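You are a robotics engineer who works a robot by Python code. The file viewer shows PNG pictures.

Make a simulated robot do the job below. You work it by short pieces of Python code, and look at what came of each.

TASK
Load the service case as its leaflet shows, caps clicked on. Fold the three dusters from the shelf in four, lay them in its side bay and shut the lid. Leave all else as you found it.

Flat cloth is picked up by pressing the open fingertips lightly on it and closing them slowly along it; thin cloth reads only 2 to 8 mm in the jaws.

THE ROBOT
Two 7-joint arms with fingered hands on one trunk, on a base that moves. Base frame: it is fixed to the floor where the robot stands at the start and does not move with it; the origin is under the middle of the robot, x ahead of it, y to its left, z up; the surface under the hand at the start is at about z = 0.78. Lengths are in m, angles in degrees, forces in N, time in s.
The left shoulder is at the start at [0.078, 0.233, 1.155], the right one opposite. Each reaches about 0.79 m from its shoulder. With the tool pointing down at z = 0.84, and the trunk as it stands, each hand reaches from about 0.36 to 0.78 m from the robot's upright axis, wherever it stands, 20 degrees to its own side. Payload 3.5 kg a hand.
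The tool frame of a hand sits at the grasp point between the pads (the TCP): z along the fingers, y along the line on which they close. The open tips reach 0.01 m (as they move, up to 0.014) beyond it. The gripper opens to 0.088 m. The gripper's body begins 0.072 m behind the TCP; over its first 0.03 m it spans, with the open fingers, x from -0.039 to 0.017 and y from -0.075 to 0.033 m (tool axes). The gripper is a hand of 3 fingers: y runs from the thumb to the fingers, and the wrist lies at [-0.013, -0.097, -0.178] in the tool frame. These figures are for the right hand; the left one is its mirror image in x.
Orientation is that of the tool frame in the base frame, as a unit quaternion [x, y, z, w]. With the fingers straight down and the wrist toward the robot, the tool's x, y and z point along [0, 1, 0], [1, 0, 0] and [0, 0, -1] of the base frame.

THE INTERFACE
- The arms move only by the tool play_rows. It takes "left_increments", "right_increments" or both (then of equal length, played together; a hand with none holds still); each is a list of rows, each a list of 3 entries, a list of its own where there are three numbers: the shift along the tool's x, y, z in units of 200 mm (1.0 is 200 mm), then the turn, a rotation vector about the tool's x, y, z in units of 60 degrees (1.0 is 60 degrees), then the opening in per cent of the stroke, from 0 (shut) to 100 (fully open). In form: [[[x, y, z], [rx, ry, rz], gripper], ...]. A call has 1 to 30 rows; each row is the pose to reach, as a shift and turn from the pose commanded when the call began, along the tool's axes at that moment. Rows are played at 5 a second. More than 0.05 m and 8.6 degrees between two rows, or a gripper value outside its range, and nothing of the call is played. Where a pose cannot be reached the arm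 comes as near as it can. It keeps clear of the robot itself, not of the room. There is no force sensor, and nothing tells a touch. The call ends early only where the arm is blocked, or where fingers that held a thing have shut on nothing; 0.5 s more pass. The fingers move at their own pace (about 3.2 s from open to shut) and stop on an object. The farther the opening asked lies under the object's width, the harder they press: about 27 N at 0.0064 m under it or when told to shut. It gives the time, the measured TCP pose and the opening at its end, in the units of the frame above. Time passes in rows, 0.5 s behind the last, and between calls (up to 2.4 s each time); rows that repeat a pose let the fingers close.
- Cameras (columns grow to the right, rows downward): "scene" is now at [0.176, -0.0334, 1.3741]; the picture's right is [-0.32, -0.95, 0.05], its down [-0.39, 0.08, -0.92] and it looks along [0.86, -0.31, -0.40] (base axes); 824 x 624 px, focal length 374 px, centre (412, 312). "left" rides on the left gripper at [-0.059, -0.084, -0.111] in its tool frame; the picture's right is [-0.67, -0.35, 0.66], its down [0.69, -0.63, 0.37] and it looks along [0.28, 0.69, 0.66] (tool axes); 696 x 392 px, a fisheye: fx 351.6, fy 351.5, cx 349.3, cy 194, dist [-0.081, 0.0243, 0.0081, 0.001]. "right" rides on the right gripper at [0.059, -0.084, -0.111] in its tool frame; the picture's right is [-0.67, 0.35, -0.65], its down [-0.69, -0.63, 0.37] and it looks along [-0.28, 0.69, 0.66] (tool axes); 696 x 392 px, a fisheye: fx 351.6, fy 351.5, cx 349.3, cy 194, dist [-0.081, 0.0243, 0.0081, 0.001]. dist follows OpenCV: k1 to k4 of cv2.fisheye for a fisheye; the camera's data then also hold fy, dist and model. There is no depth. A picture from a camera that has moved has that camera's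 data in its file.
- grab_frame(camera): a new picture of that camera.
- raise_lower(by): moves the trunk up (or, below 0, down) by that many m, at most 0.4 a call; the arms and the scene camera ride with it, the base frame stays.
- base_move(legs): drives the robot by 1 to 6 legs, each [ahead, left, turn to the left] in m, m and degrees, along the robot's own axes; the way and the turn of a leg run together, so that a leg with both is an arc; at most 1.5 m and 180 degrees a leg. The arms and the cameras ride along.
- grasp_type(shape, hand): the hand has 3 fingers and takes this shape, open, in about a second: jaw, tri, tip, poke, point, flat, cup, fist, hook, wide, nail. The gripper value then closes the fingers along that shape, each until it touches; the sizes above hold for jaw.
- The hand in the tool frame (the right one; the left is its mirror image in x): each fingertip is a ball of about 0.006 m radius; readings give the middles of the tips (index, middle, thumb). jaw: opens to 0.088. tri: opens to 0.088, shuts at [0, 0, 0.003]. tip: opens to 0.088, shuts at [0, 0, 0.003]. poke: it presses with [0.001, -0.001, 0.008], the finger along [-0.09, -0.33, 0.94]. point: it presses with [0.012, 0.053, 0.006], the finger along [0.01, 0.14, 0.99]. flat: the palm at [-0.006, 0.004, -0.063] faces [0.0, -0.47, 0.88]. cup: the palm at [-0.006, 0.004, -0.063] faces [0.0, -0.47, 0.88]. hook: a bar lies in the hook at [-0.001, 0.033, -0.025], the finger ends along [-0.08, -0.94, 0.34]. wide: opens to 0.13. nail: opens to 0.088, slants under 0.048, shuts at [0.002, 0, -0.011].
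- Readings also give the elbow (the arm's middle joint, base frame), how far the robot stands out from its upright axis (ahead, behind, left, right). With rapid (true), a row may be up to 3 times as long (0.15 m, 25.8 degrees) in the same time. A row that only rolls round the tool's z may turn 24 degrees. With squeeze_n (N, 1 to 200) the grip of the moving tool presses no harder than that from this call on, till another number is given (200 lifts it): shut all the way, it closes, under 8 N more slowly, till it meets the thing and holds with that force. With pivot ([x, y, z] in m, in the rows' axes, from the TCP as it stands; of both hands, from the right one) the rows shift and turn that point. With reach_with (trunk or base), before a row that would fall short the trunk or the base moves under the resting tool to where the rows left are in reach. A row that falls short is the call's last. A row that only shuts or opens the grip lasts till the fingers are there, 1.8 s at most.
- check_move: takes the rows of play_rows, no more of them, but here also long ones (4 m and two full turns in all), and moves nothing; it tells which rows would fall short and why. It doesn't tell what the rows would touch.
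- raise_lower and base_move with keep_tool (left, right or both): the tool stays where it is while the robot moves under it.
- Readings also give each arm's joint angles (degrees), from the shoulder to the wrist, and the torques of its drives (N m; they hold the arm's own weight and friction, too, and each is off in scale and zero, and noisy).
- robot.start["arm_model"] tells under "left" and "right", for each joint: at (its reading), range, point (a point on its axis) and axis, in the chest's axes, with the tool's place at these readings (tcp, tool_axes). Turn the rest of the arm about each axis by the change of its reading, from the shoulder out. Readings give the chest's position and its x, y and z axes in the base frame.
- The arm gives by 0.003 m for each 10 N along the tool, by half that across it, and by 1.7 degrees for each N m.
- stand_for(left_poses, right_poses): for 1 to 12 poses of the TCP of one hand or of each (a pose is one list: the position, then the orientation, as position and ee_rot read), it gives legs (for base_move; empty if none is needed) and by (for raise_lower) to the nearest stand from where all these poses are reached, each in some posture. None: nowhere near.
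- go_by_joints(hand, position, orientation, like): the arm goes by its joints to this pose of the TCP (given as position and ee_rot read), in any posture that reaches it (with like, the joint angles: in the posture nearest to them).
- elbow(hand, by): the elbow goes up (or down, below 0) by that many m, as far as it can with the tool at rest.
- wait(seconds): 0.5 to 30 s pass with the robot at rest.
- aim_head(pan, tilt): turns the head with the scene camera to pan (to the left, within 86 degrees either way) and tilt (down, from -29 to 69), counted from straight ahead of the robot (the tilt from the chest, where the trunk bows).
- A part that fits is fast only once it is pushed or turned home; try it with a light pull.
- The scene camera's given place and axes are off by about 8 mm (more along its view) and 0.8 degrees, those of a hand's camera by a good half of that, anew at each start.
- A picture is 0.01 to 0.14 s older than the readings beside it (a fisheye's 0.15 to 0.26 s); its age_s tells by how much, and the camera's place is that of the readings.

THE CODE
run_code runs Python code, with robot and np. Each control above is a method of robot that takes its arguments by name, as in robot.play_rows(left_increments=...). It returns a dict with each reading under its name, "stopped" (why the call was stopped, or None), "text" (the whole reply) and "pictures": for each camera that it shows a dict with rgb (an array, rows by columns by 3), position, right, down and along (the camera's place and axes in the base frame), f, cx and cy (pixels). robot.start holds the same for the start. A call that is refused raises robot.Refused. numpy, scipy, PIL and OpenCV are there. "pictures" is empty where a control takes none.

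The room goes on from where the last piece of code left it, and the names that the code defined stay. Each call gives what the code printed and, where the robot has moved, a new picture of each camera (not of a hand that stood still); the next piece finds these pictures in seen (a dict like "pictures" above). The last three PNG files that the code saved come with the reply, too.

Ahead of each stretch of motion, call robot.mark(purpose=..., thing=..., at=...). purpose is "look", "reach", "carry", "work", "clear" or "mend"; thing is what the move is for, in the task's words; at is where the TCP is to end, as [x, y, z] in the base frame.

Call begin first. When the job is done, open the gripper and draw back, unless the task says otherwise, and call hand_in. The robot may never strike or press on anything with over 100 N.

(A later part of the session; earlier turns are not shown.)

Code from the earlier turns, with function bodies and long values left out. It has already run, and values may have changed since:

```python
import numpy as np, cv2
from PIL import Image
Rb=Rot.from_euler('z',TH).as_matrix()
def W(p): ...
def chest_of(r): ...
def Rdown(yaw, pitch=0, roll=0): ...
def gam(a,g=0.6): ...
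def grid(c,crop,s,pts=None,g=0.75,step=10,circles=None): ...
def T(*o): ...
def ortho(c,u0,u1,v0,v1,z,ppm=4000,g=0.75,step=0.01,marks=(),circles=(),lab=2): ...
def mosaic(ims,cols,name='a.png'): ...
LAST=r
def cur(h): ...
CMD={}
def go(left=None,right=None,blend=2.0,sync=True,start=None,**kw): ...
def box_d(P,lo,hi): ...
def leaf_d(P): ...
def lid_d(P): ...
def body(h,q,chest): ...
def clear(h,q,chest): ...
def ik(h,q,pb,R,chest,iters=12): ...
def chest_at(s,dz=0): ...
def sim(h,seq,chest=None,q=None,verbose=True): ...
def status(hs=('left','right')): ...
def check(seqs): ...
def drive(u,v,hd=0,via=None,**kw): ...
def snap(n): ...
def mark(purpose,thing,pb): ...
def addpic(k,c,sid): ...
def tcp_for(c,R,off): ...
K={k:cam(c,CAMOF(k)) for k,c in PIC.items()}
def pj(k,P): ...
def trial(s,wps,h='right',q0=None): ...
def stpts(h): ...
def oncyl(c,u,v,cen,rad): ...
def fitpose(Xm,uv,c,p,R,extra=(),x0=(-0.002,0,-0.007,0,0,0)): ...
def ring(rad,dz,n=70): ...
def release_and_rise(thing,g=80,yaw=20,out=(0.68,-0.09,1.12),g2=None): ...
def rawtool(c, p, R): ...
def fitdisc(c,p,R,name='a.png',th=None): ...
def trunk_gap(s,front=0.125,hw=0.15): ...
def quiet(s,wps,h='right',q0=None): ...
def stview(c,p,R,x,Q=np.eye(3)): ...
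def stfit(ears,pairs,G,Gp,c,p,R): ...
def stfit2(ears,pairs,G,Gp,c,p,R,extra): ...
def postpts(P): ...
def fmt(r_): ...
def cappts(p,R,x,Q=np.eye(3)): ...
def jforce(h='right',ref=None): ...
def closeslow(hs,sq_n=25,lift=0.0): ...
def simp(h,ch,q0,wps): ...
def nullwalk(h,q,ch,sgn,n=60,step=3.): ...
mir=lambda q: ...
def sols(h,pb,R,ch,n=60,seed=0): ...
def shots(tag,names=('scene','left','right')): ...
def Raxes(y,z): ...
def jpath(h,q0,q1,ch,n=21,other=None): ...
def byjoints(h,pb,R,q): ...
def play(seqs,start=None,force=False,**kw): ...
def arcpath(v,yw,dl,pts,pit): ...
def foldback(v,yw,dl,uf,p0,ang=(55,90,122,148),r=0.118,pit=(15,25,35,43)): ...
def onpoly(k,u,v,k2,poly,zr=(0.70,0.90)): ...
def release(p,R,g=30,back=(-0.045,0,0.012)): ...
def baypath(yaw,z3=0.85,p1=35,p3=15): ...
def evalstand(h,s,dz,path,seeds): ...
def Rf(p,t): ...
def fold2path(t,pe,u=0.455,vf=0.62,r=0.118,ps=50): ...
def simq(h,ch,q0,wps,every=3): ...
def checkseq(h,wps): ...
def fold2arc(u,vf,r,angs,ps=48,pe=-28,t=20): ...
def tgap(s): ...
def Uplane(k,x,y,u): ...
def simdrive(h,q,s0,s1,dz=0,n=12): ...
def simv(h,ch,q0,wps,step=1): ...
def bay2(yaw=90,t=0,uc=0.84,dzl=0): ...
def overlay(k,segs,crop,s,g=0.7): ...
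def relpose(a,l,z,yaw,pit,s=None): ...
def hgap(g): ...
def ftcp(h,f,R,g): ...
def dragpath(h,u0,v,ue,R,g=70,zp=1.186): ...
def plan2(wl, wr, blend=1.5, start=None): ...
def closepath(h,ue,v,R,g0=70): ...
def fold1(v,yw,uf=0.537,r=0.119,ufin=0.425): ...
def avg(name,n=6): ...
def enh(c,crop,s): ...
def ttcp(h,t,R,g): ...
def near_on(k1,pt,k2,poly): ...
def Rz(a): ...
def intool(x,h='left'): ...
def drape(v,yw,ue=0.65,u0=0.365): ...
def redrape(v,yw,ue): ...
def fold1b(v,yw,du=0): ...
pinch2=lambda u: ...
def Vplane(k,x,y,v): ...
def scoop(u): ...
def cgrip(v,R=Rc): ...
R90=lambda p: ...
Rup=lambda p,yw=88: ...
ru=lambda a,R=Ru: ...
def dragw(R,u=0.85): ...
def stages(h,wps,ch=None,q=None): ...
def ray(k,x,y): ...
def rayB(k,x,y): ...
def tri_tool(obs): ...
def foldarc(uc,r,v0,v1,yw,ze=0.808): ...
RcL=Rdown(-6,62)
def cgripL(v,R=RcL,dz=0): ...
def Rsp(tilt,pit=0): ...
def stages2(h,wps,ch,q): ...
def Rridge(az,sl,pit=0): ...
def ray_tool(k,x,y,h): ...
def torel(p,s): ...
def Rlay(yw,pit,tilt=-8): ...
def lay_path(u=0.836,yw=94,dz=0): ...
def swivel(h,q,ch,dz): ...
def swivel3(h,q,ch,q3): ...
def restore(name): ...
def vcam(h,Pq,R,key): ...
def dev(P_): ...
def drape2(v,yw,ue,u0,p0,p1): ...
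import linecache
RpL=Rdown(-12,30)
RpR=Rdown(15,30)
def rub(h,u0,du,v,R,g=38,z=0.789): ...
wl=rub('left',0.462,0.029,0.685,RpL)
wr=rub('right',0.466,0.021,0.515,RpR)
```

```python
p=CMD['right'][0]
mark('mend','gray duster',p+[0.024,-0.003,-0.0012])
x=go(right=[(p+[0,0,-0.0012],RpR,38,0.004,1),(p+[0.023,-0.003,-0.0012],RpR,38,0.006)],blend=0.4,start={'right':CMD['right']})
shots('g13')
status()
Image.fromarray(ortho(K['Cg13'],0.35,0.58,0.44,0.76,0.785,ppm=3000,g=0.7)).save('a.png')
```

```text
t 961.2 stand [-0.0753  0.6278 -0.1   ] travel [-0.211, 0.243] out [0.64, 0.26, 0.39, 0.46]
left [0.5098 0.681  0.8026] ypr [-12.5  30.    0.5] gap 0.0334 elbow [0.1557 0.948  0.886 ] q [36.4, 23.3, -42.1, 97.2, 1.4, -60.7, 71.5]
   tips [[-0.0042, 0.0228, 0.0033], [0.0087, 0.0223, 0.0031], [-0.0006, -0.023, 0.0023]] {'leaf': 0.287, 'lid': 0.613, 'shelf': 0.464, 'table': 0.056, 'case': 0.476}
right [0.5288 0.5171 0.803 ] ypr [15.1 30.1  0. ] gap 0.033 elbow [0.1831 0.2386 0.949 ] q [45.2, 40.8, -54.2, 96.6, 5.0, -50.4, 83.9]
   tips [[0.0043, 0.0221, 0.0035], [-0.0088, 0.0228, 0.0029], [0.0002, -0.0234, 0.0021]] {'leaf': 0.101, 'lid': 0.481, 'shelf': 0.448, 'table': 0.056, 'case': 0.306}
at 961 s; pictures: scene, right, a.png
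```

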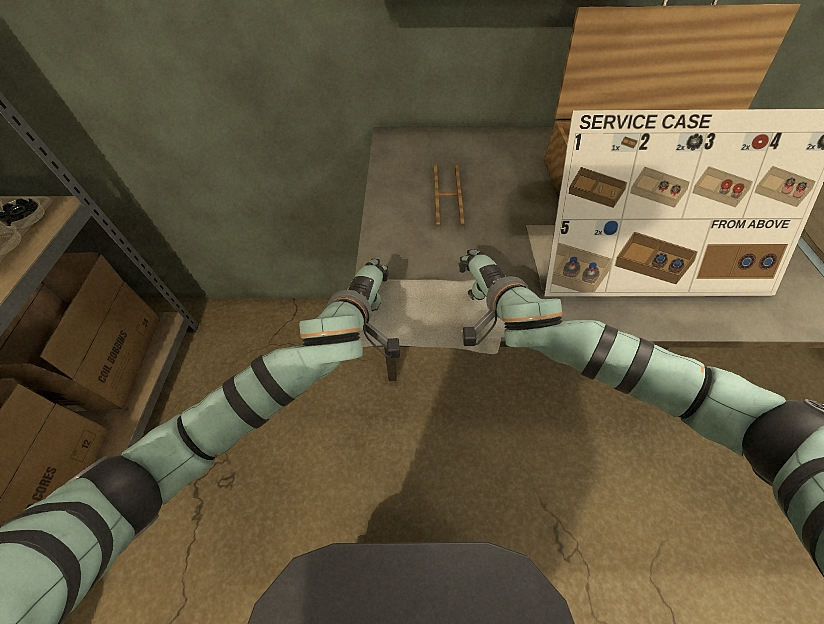

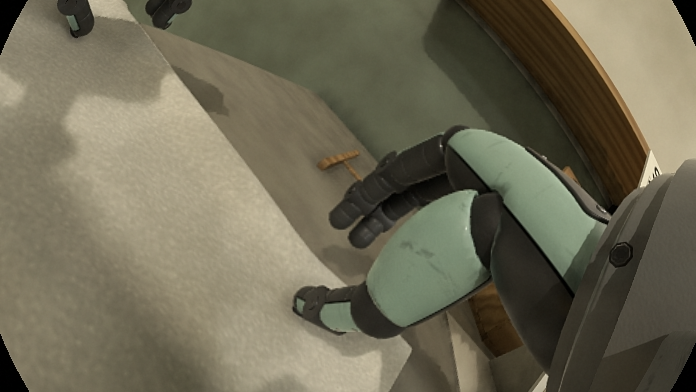

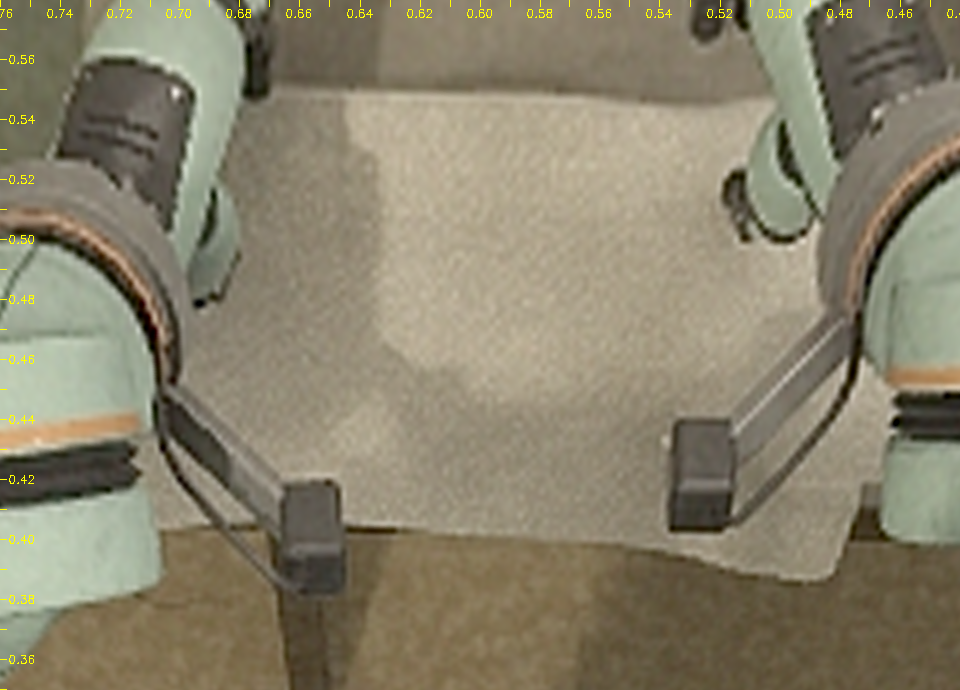

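```python
p=CMD['left'][0]
wl=[(p+[-0.003,0,0.024],RpL,40,0.012),((0.41,0.655,0.852),Rdown(-8,44),56,0.024),((0.362,0.606,0.797),RcL,72,0.02)]
stages('left',wl)
mark('reach','gray duster',(0.406,0.598,0.794))
x=go(left=wl,start={'left':CMD['left']})
shots('g14')
status()
Image.fromarray(ortho(K['Cg14'],0.35,0.58,0.44,0.76,0.785,ppm=3000,g=0.7)).save('a.png')
Image.fromarray(grid(K['Lg14'],(280,60,660,392),3,g=0.6)).save('b.png')
```

```text
[0.507 0.681 0.827] err 0.0002 ext 0.430 dq 1 margin J4 44 leaf 0.288 lid 0.613 shelf 0.452 table 0.059 case 0.476 q [ 37  24 -41 100   5 -64  71] elb [0.16 0.95 0.89]
[0.41  0.655 0.852] err 0.0002 ext 0.416 dq 7 margin J4 28 leaf 0.294 lid 0.618 shelf 0.457 table 0.078 case 0.479 q [ 21  18 -48 116 -26 -70  81] elb [0.08 0.93 0.85]
[0.362 0.606 0.797] err 0.0000 ext 0.440 dq 10 margin J4 29 leaf 0.305 lid 0.688 shelf 0.550 table 0.096 case 0.528 q [ 16  11 -61  95 -71 -71 117] elb [0.04 0.9  0.83]
t 964.3 stand [-0.0753  0.6278 -0.1   ] travel [-0.211, 0.243] out [0.64, 0.26, 0.33, 0.46]
left [0.3611 0.6055 0.7967] ypr [-6.8 61.8  0.5] gap 0.0625 elbow [0.0396 0.9003 0.832 ] q [16.2, 11.6, -61.4, 95.6, -70.1, -71.2, 116.1]
   tips [[-0.006, 0.0368, 0.003], [0.0098, 0.0375, 0.0031], [-0.0001, -0.0387, 0.0026]] {'leaf': 0.308, 'lid': 0.718, 'shelf': 0.639, 'table': 0.106, 'case': 0.543}
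right [0.5284 0.5164 0.803 ] ypr [15.  30.1  0. ] gap 0.0319 elbow [0.1831 0.2386 0.949 ] q [45.2, 40.8, -54.2, 96.4, 4.9, -50.3, 84.0]
   tips [[0.0043, 0.0221, 0.0035], [-0.0088, 0.0228, 0.0029], [0.0005, -0.0229, 0.0025]] {'leaf': 0.101, 'lid': 0.481, 'shelf': 0.448, 'table': 0.056, 'case': 0.305}
at 964 s; pictures: scene, left, a.png, b.png
```

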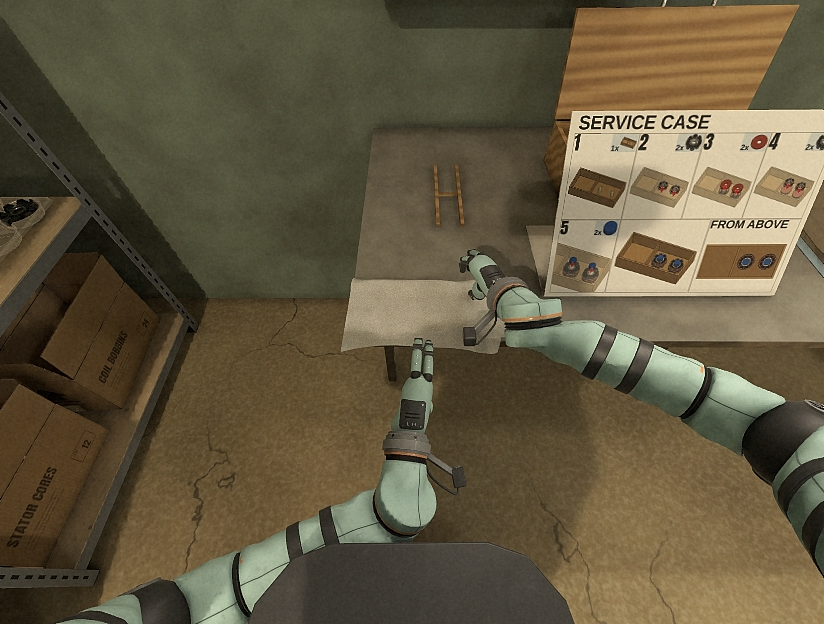

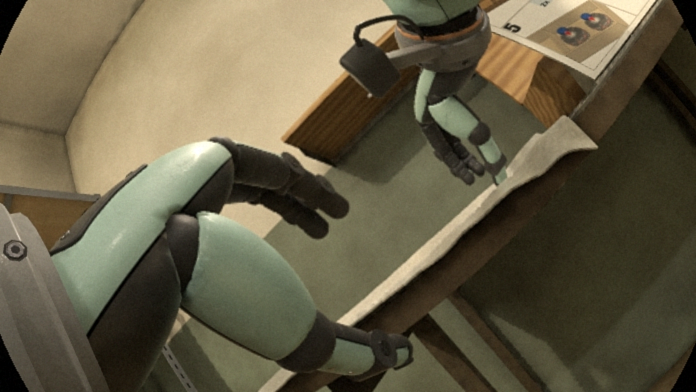

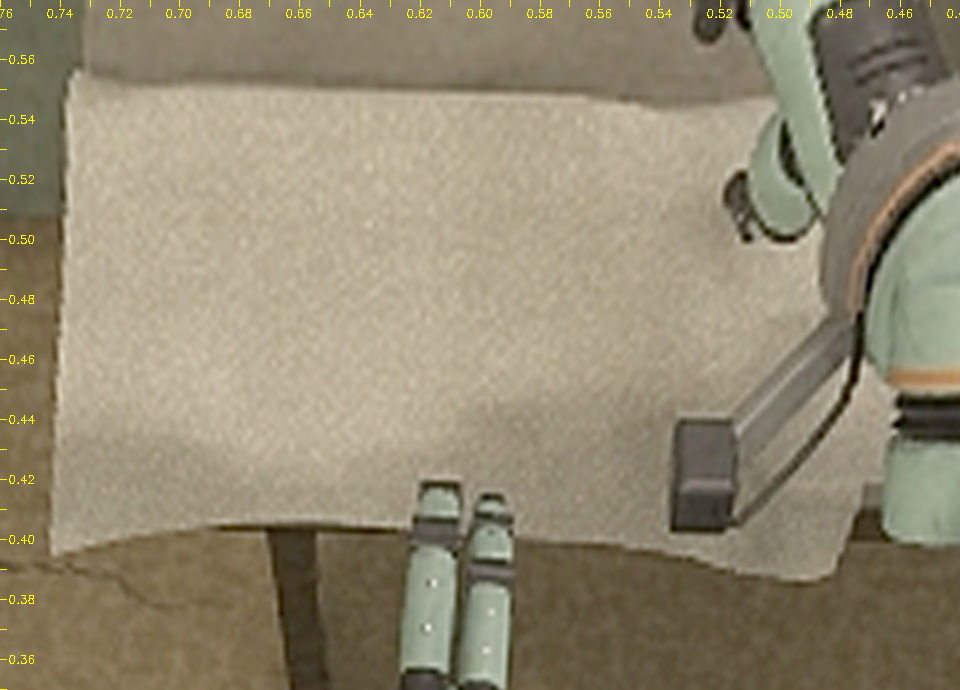

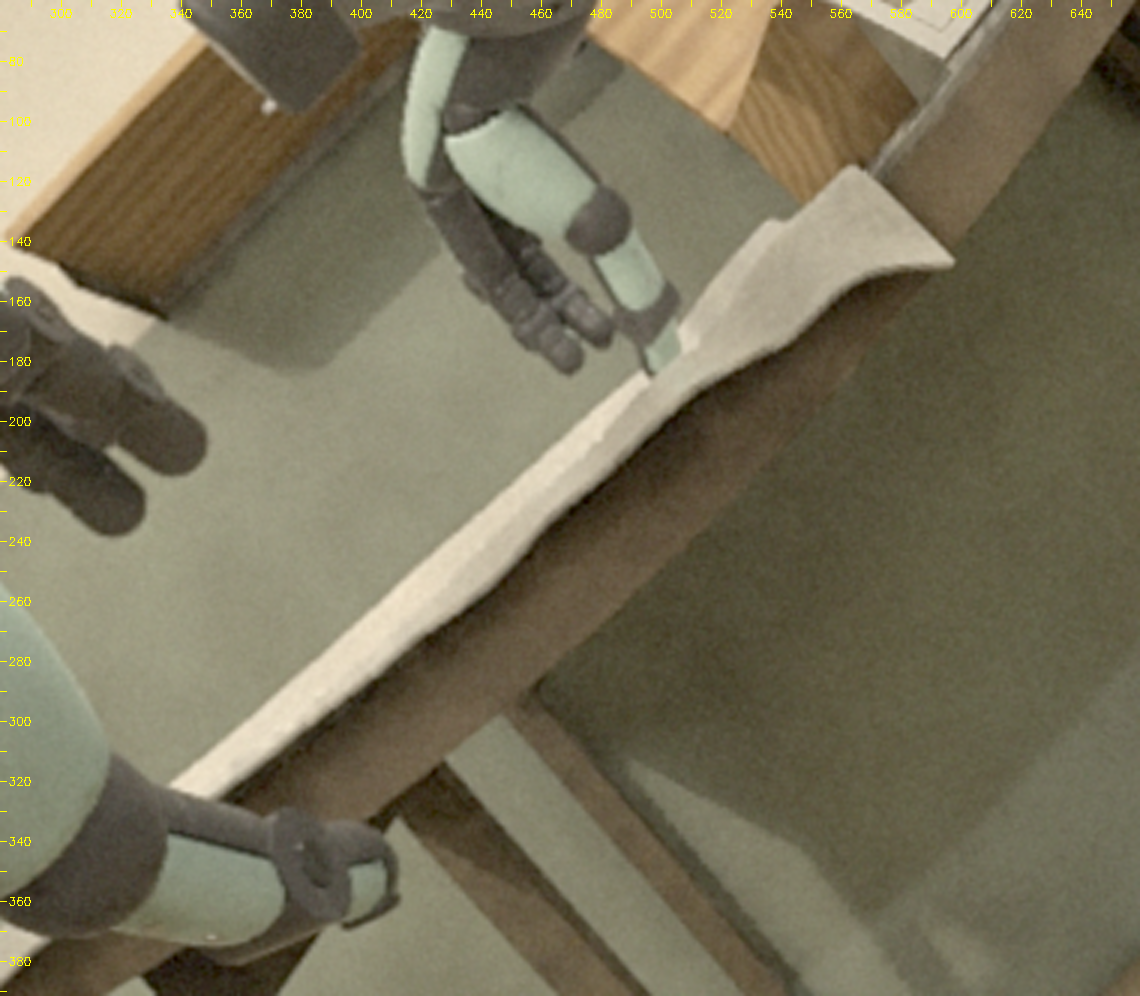

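```python
p=CMD['right'][0]
mark('mend','gray duster',p+[-0.017,0,-0.0004])
x=go(right=[(p+[-0.017,-0.001,-0.0004],RpR,38,0.005)],blend=0.4,start={'right':CMD['right']})
shots('g15')
status(('right',))
Image.fromarray(ortho(K['Cg15'],0.35,0.58,0.44,0.76,0.785,ppm=3000,g=0.7)).save('a.png')
Image.fromarray(grid(K['Lg15'],(280,60,660,392),3,g=0.6)).save('b.png')
```

```text
t 965.5 stand [-0.0753  0.6278 -0.1   ] travel [-0.211, 0.243] out [0.62, 0.26, 0.33, 0.47]
right [0.5115 0.515  0.8031] ypr [15.  30.1  0. ] gap 0.0339 elbow [0.1738 0.2307 0.948 ] q [43.4, 42.2, -54.6, 100.4, 4.2, -52.6, 85.7]
   tips [[0.0043, 0.0221, 0.0035], [-0.0088, 0.0228, 0.0029], [0.0006, -0.0241, 0.003]] {'leaf': 0.109, 'lid': 0.496, 'shelf': 0.462, 'table': 0.056, 'case': 0.319}
at 966 s; pictures: scene, right, a.png, b.png
```

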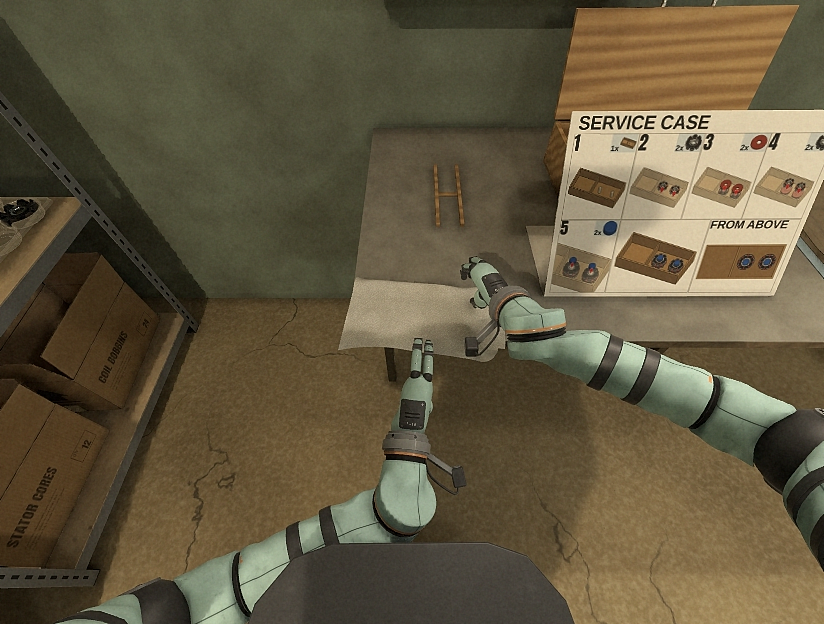

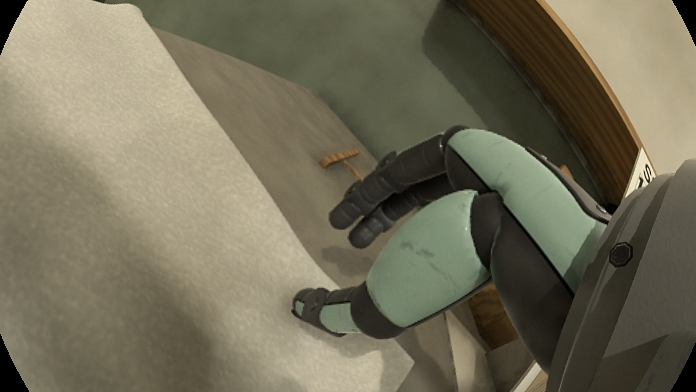

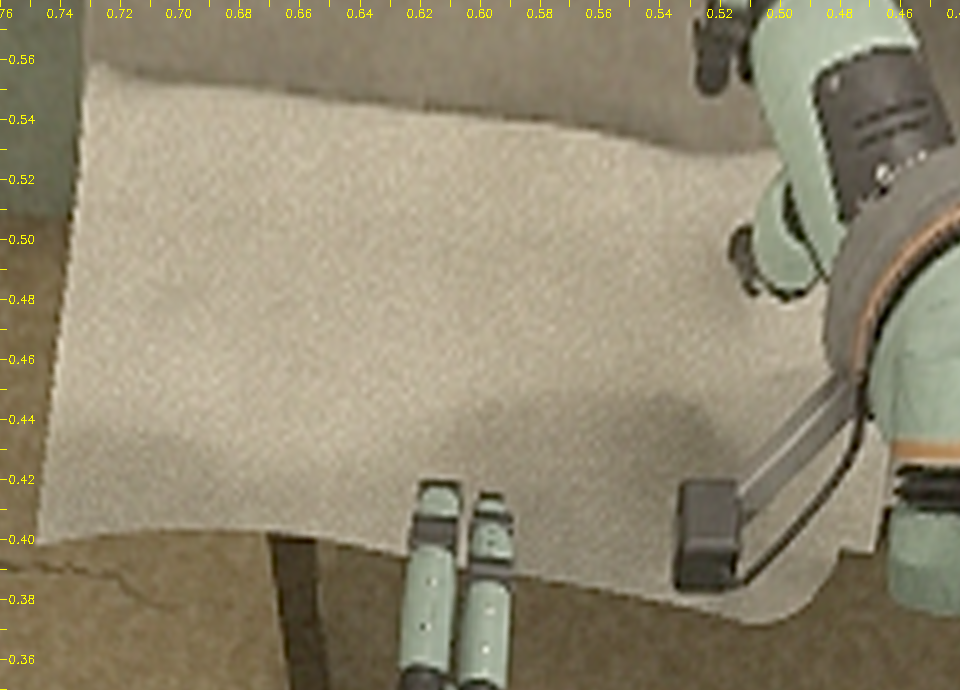

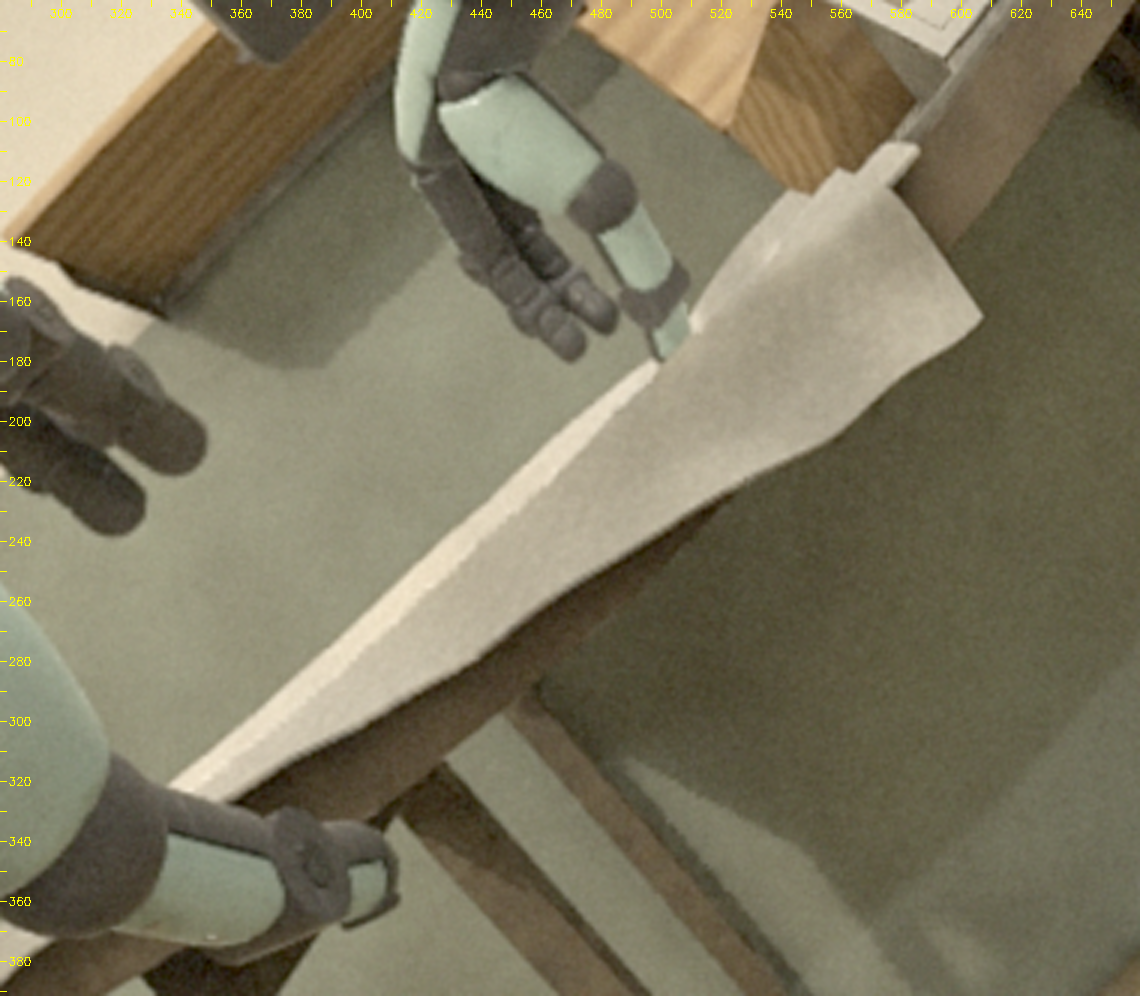

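```python
p=CMD['right'][0]
wr=[(p+[0,0,0.025],RpR,38,0.012),((0.49,0.47,0.90),Rdown(22,26),44,0.02),((0.47,0.45,0.98),Rdown(28,24),50,0.02)]
wl=cgripL(0.607,dz=-0.0015)+[((0.42,0.606,0.84),None,0,0.012)]
stages('right',wr);print(simp('left',chest_of(LAST),LAST['left_joint angles'],wl)[1])
mark('reach','gray duster',(0.406,0.606,0.794))
x=go(left=wl,right=wr,blend=0.6,sync=False)
shots('g16')
status()
```

```text
[0.511 0.516 0.827] err 0.0002 ext 0.419 dq 2 margin J4 41 leaf 0.110 lid 0.494 shelf 0.448 table 0.059 case 0.317 q [ 45  44 -54 103   9 -55  85] elb [0.18 0.23 0.96]
[0.49 0.47 0.9 ] err 0.0001 ext 0.408 dq 4 margin J4 29 leaf 0.115 lid 0.492 shelf 0.420 table 0.081 case 0.312 q [ 52  62 -54 115  31 -50  76] elb [0.17 0.16 1.04]
[0.47 0.45 0.98] err 0.0001 ext 0.362 dq 4 margin J4 23 leaf 0.130 lid 0.496 shelf 0.405 table 0.159 case 0.314 q [ 63  77 -56 121  52 -45  66] elb [0.16 0.14 1.12]
err 0.0002 ext 0.482 dq 3 margin J2 32 leaf 0.269 lid 0.662 shelf 0.565 table 0.044 case 0.495 q [ 24  11 -55  96 -62 -66 108] elb [0.08 0.89 0.84]
t 971.0 stand [-0.0753  0.6278 -0.1   ] travel [-0.211, 0.243] out [0.59, 0.26, 0.33, 0.56]
left [0.4204 0.6062 0.8397] ypr [-6.2 62.1  0.3] gap 0.0 elbow [0.0804 0.893  0.84  ] q [23.3, 10.8, -55.2, 96.9, -62.2, -66.4, 107.8]
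   tips [[-0.0053, 0.001, 0.0025], [0.0087, 0.0024, 0.0043], [0.0023, -0.004, 0.003]] {'leaf': 0.27, 'lid': 0.664, 'shelf': 0.566, 'table': 0.077, 'case': 0.496}
right [0.4702 0.4502 0.9794] ypr [27.6 23.9  0. ] gap 0.0425 elbow [0.1594 0.135  1.121 ] q [62.5, 76.7, -54.6, 122.5, 52.0, -46.3, 66.4]
   tips [[0.0054, 0.0266, 0.0033], [-0.0089, 0.0281, 0.0037], [0.0002, -0.0267, 0.0029]] {'leaf': 0.177, 'lid': 0.525, 'shelf': 0.407, 'table': 0.24, 'case': 0.349}
at 972 s; pictures: scene, right, left
```

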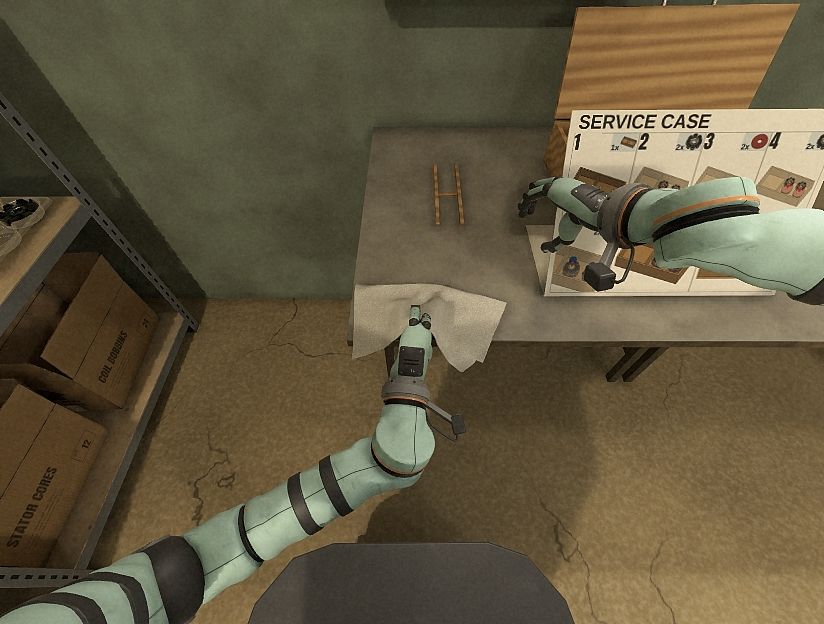

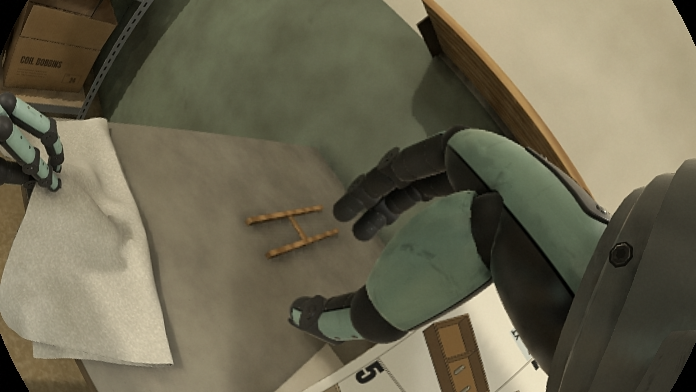

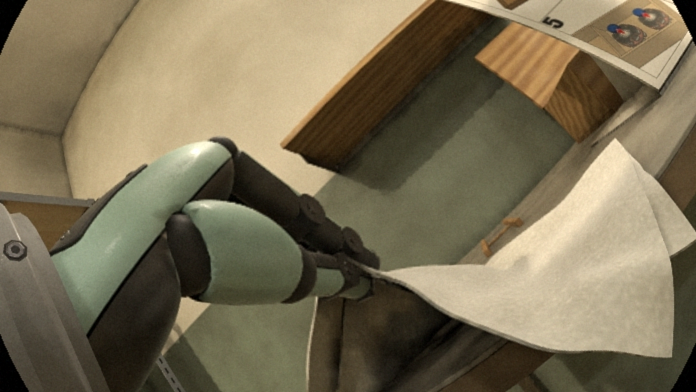

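```python
shots('g17')
Image.fromarray(grid(K['Lg17'],(280,220,600,392),5,g=0.42)).save('a.png')
mosaic([grid(K['Rg17'],(0,100,200,392),3,g=0.7),grid(K['Cg17'],(340,270,520,380),5,g=0.7)],2,'b.png')
Image.fromarray(grid(K['Lp26'],(280,200,600,392),4,g=0.42)).save('c.png')
```

```text
at 972 s; pictures: a.png, b.png, c.png
```

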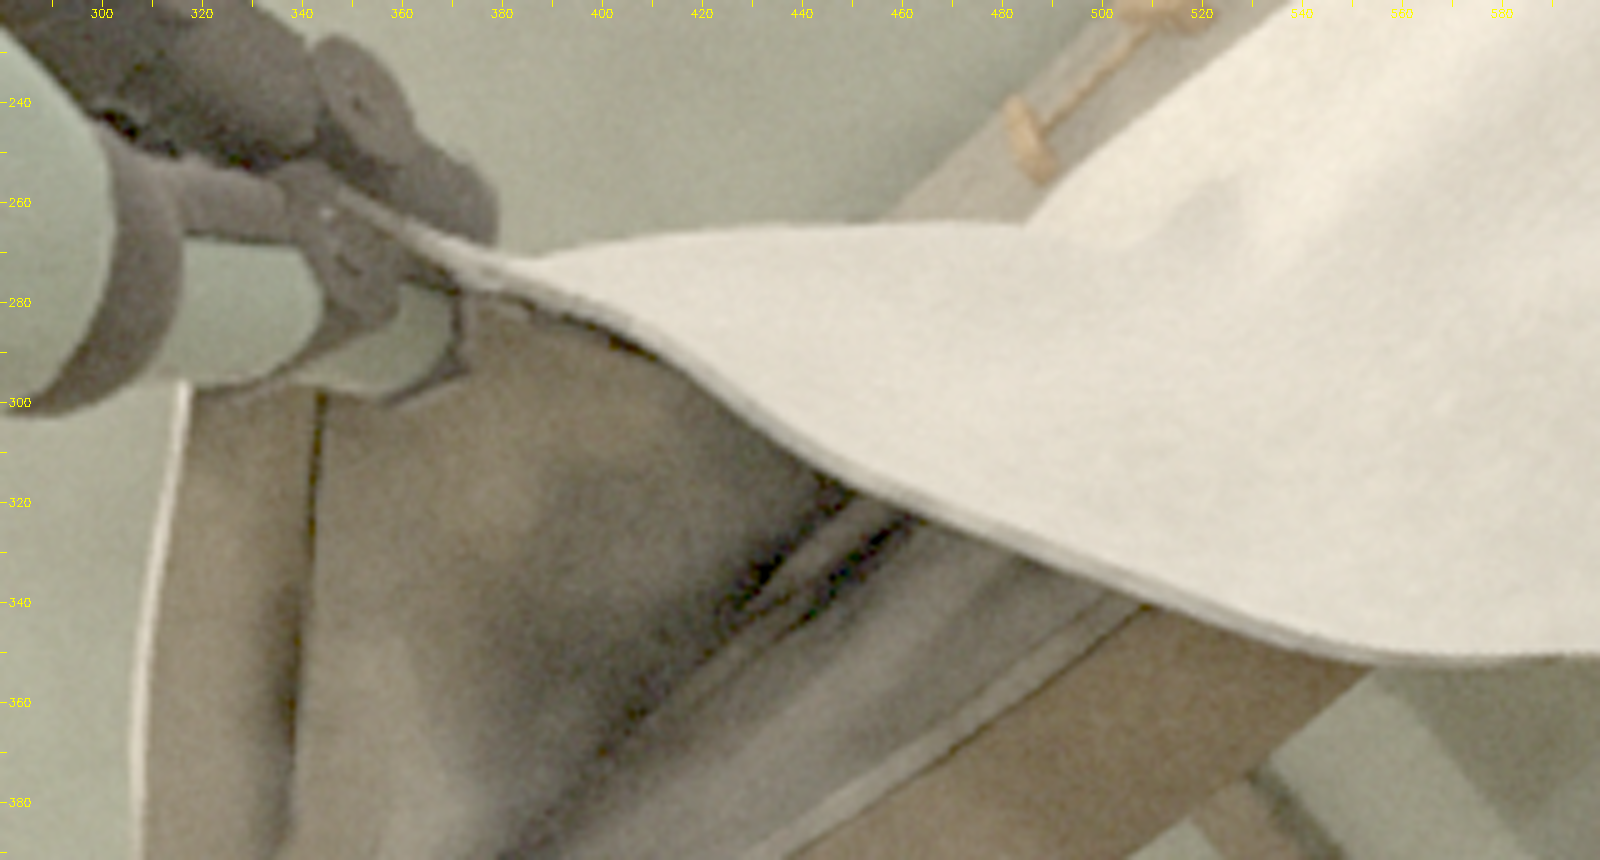

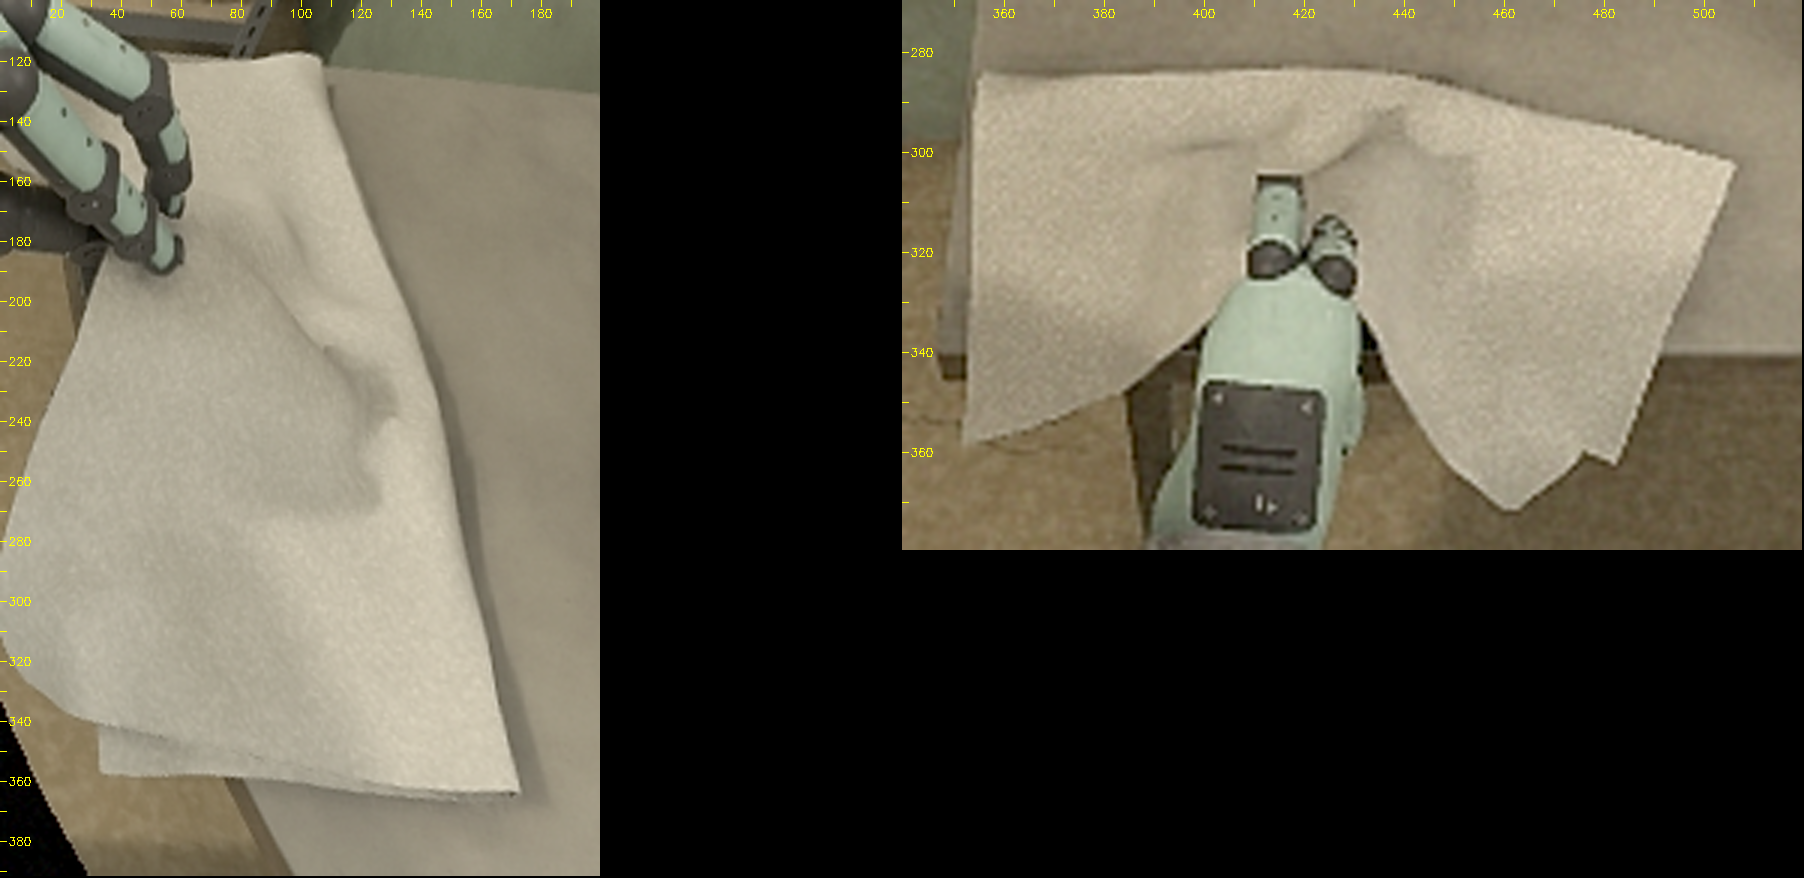

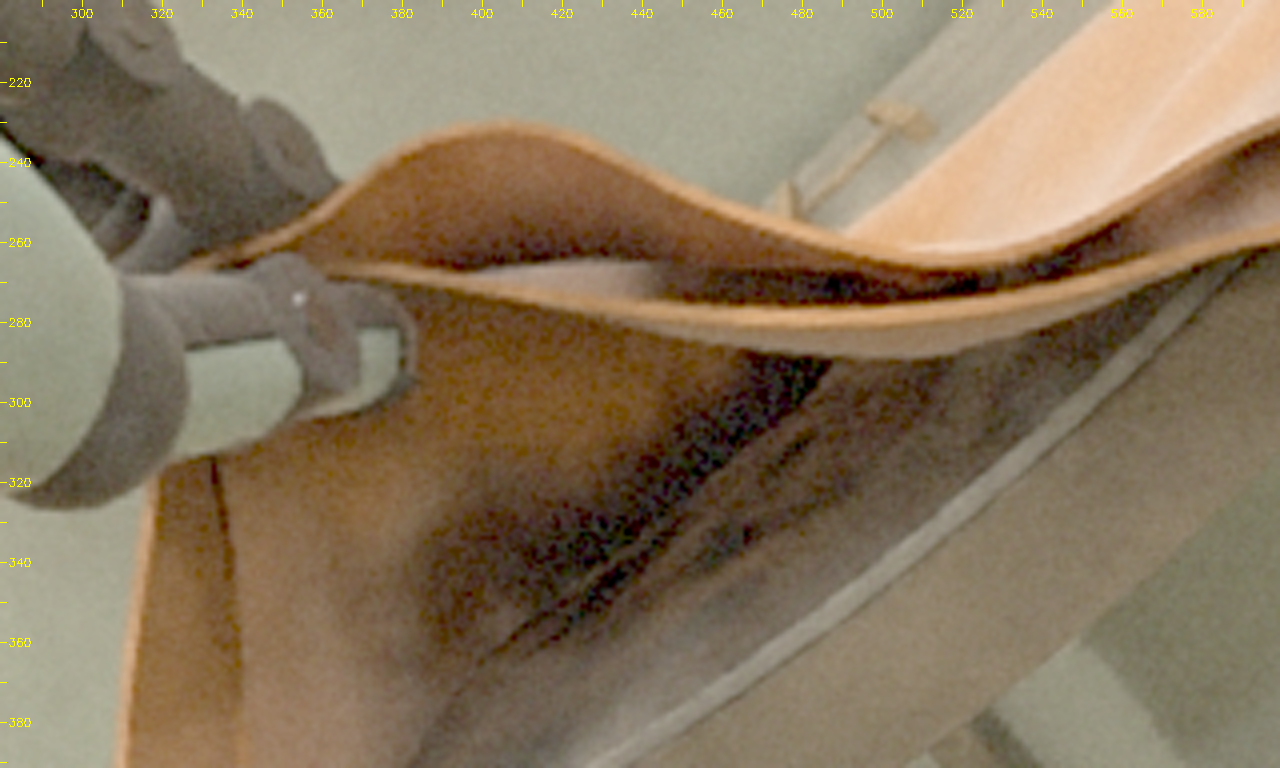

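```python
def onpl(k,x,y,ax,val,h='left'):
    o,d=ray_tool(k,x,y,h);return np.round(o+d*(val-o[ax])/d[ax],4)
for nm,pt in (('bot left',(344,298)),('bot left2',(341,330)),('top left',(317,297))):
    print(nm,[onpl('Lg17',*pt,0,xv) for xv in (0.010,0.016,0.024,0.035)])
for nm,pt in (('top right in',(345,258)),('top right',(372,273)),('gap',(374,278)),('gap2',(400,285)),('thumb tip',(372,287))):
    print(nm,[onpl('Lg17',*pt,1,yv) for yv in (0.002,-0.002,-0.006)])
p,R=cur('left');M=Rb.T@R
tp=np.array(LAST['left_fingertips']) if 'left_fingertips' in LAST else None
print([k for k in LAST if 'left' in k])
pts=[pj('Lg17',W(p+M@np.array(t))) for t in ([-0.0053,0.001,0.0025],[0.0087,0.0024,0.0043],[0.0023,-0.004,0.003])]
print(pts)
acc=np.mean([robot.grab_frame(camera='left')['pictures']['left']['rgb'].astype(float) for i in range(8)],0)
c=dict(K['Lg17']);c['rgb']=acc.clip(0,255).astype(np.uint8)
Image.fromarray(grid(c,(310,235,450,325),11,g=0.5,pts=np.array(pts).reshape(-1,2))).save('a.png')
```

```text
bot left [array([ 0.01  , -0.0076, -0.0005]), array([ 0.016 , -0.0017,  0.0085]), array([0.024 , 0.0062, 0.0205]), array([0.035 , 0.017 , 0.0369])]
bot left2 [array([ 0.01  , -0.0248, -0.011 ]), array([ 0.016 , -0.0203, -0.003 ]), array([ 0.024 , -0.0144,  0.0078]), array([ 0.035 , -0.0062,  0.0227])]
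top left [array([ 0.01  , -0.0103, -0.0172]), array([ 0.016 , -0.0046, -0.0096]), array([0.024 , 0.0029, 0.0005]), array([0.035 , 0.0133, 0.0144])]
top right in [array([-0.003 ,  0.002 , -0.0077]), array([-0.0059, -0.002 , -0.0127]), array([-0.0089, -0.006 , -0.0177])]
top right [array([0.0001, 0.002 , 0.0135]), array([-0.0029, -0.002 ,  0.0074]), array([-0.006 , -0.006 ,  0.0014])]
gap [array([0.0026, 0.002 , 0.0178]), array([-0.0006, -0.002 ,  0.0115]), array([-0.0038, -0.006 ,  0.0052])]
gap2 [array([0.0023, 0.002 , 0.0393]), array([-0.0009, -0.002 ,  0.032 ]), array([-0.0041, -0.006 ,  0.0246])]
thumb tip [array([0.0083, 0.002 , 0.0228]), array([ 0.0048, -0.002 ,  0.0163]), array([ 0.0013, -0.006 ,  0.0097])]
['left_position', 'left_ee_rot', 'left_finger_gap', 'left_shape', 'left_fingertips', 'left_joint angles', 'left_joint torques', 'left_elbow', "left joints allow a turn about the tool's z of", 'trunk travel left (down, up)']
[array([365.8841, 261.8913]), array([345.3559, 279.9327]), array([358.7269, 282.1046])]
at 972 s; pictures: a.png
```

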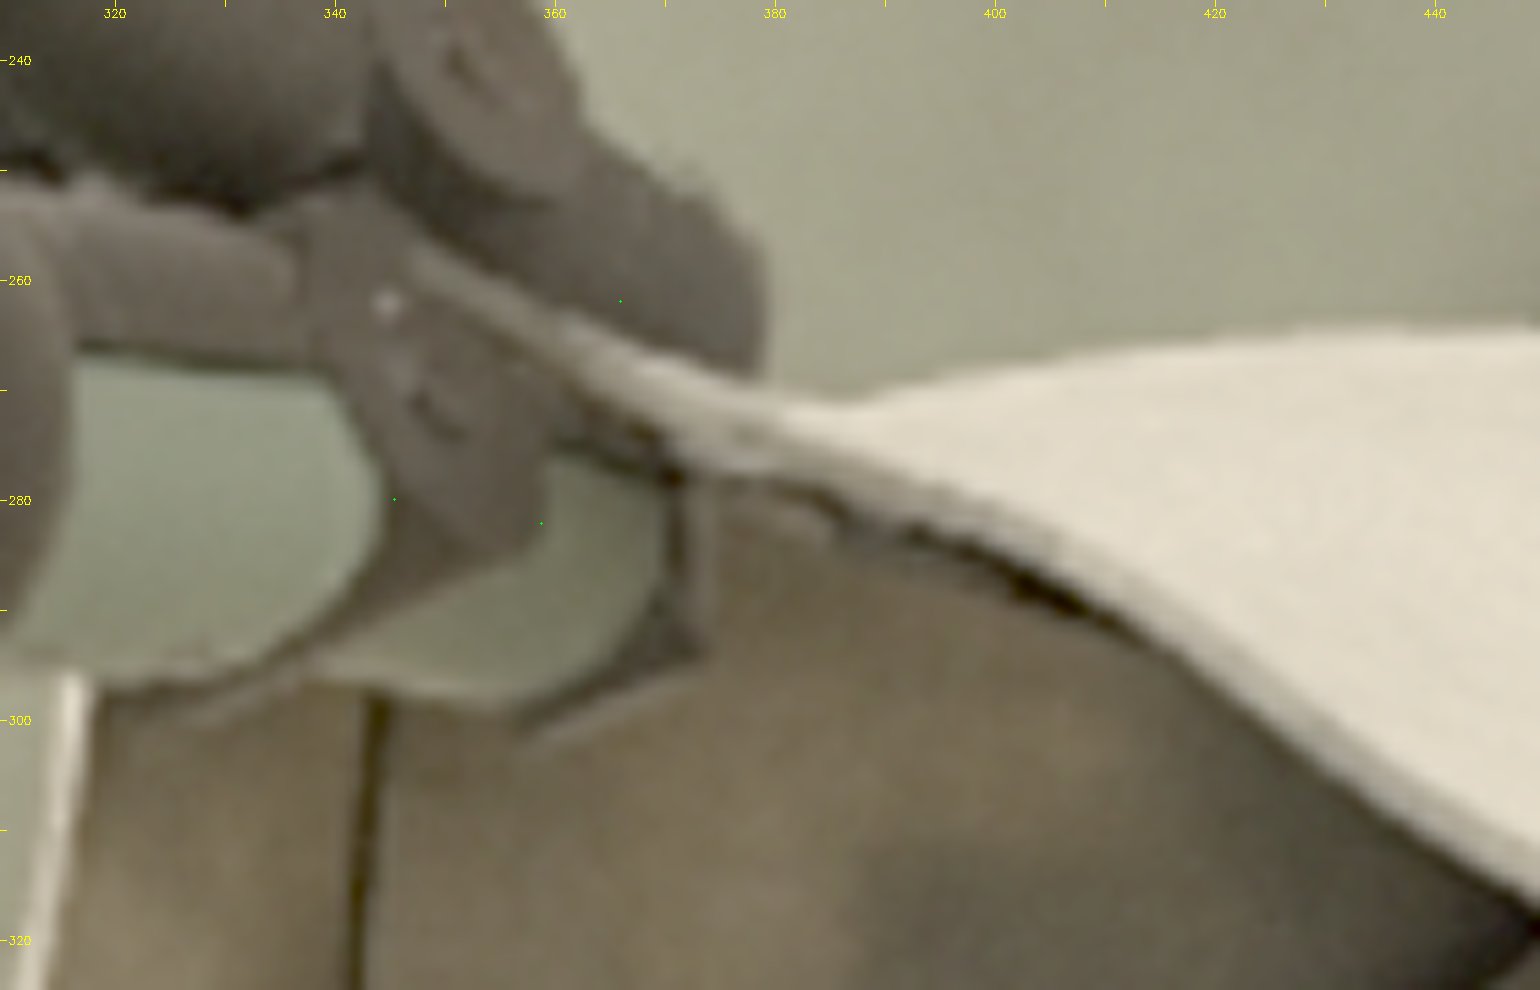

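```python
wl=[((0.445,0.60,0.915),Rdown(-15,72),0,0.011)]
stages('left',wl)
mark('work','gray duster',(0.418,0.628,1.02))
x=go(left=wl)
shots('g18')
status(('left',))
Image.fromarray(grid(K['Lg18'],(280,220,600,392),4,g=0.42)).save('a.png')
```

```text
[0.445 0.6   0.915] err 0.0002 ext 0.432 dq 1 margin J2 34 leaf 0.270 lid 0.643 shelf 0.513 table 0.078 case 0.481 q [ 31  17 -54 101 -64 -59 111] elb [0.13 0.92 0.86]
t 973.9 stand [-0.0753  0.6278 -0.1   ] travel [-0.211, 0.243] out [0.59, 0.26, 0.36, 0.56]
left [0.4444 0.6002 0.9149] ypr [-13.8  71.9  -0.7] gap 0.0 elbow [0.126  0.9212 0.863 ] q [31.7, 17.6, -55.2, 102.1, -63.4, -60.4, 110.9]
   tips [[-0.0053, 0.001, 0.0025], [0.0087, 0.0024, 0.0043], [0.0023, -0.004, 0.003]] {'leaf': 0.272, 'lid': 0.646, 'shelf': 0.515, 'table': 0.113, 'case': 0.484}
at 974 s; pictures: scene, left, a.png
```

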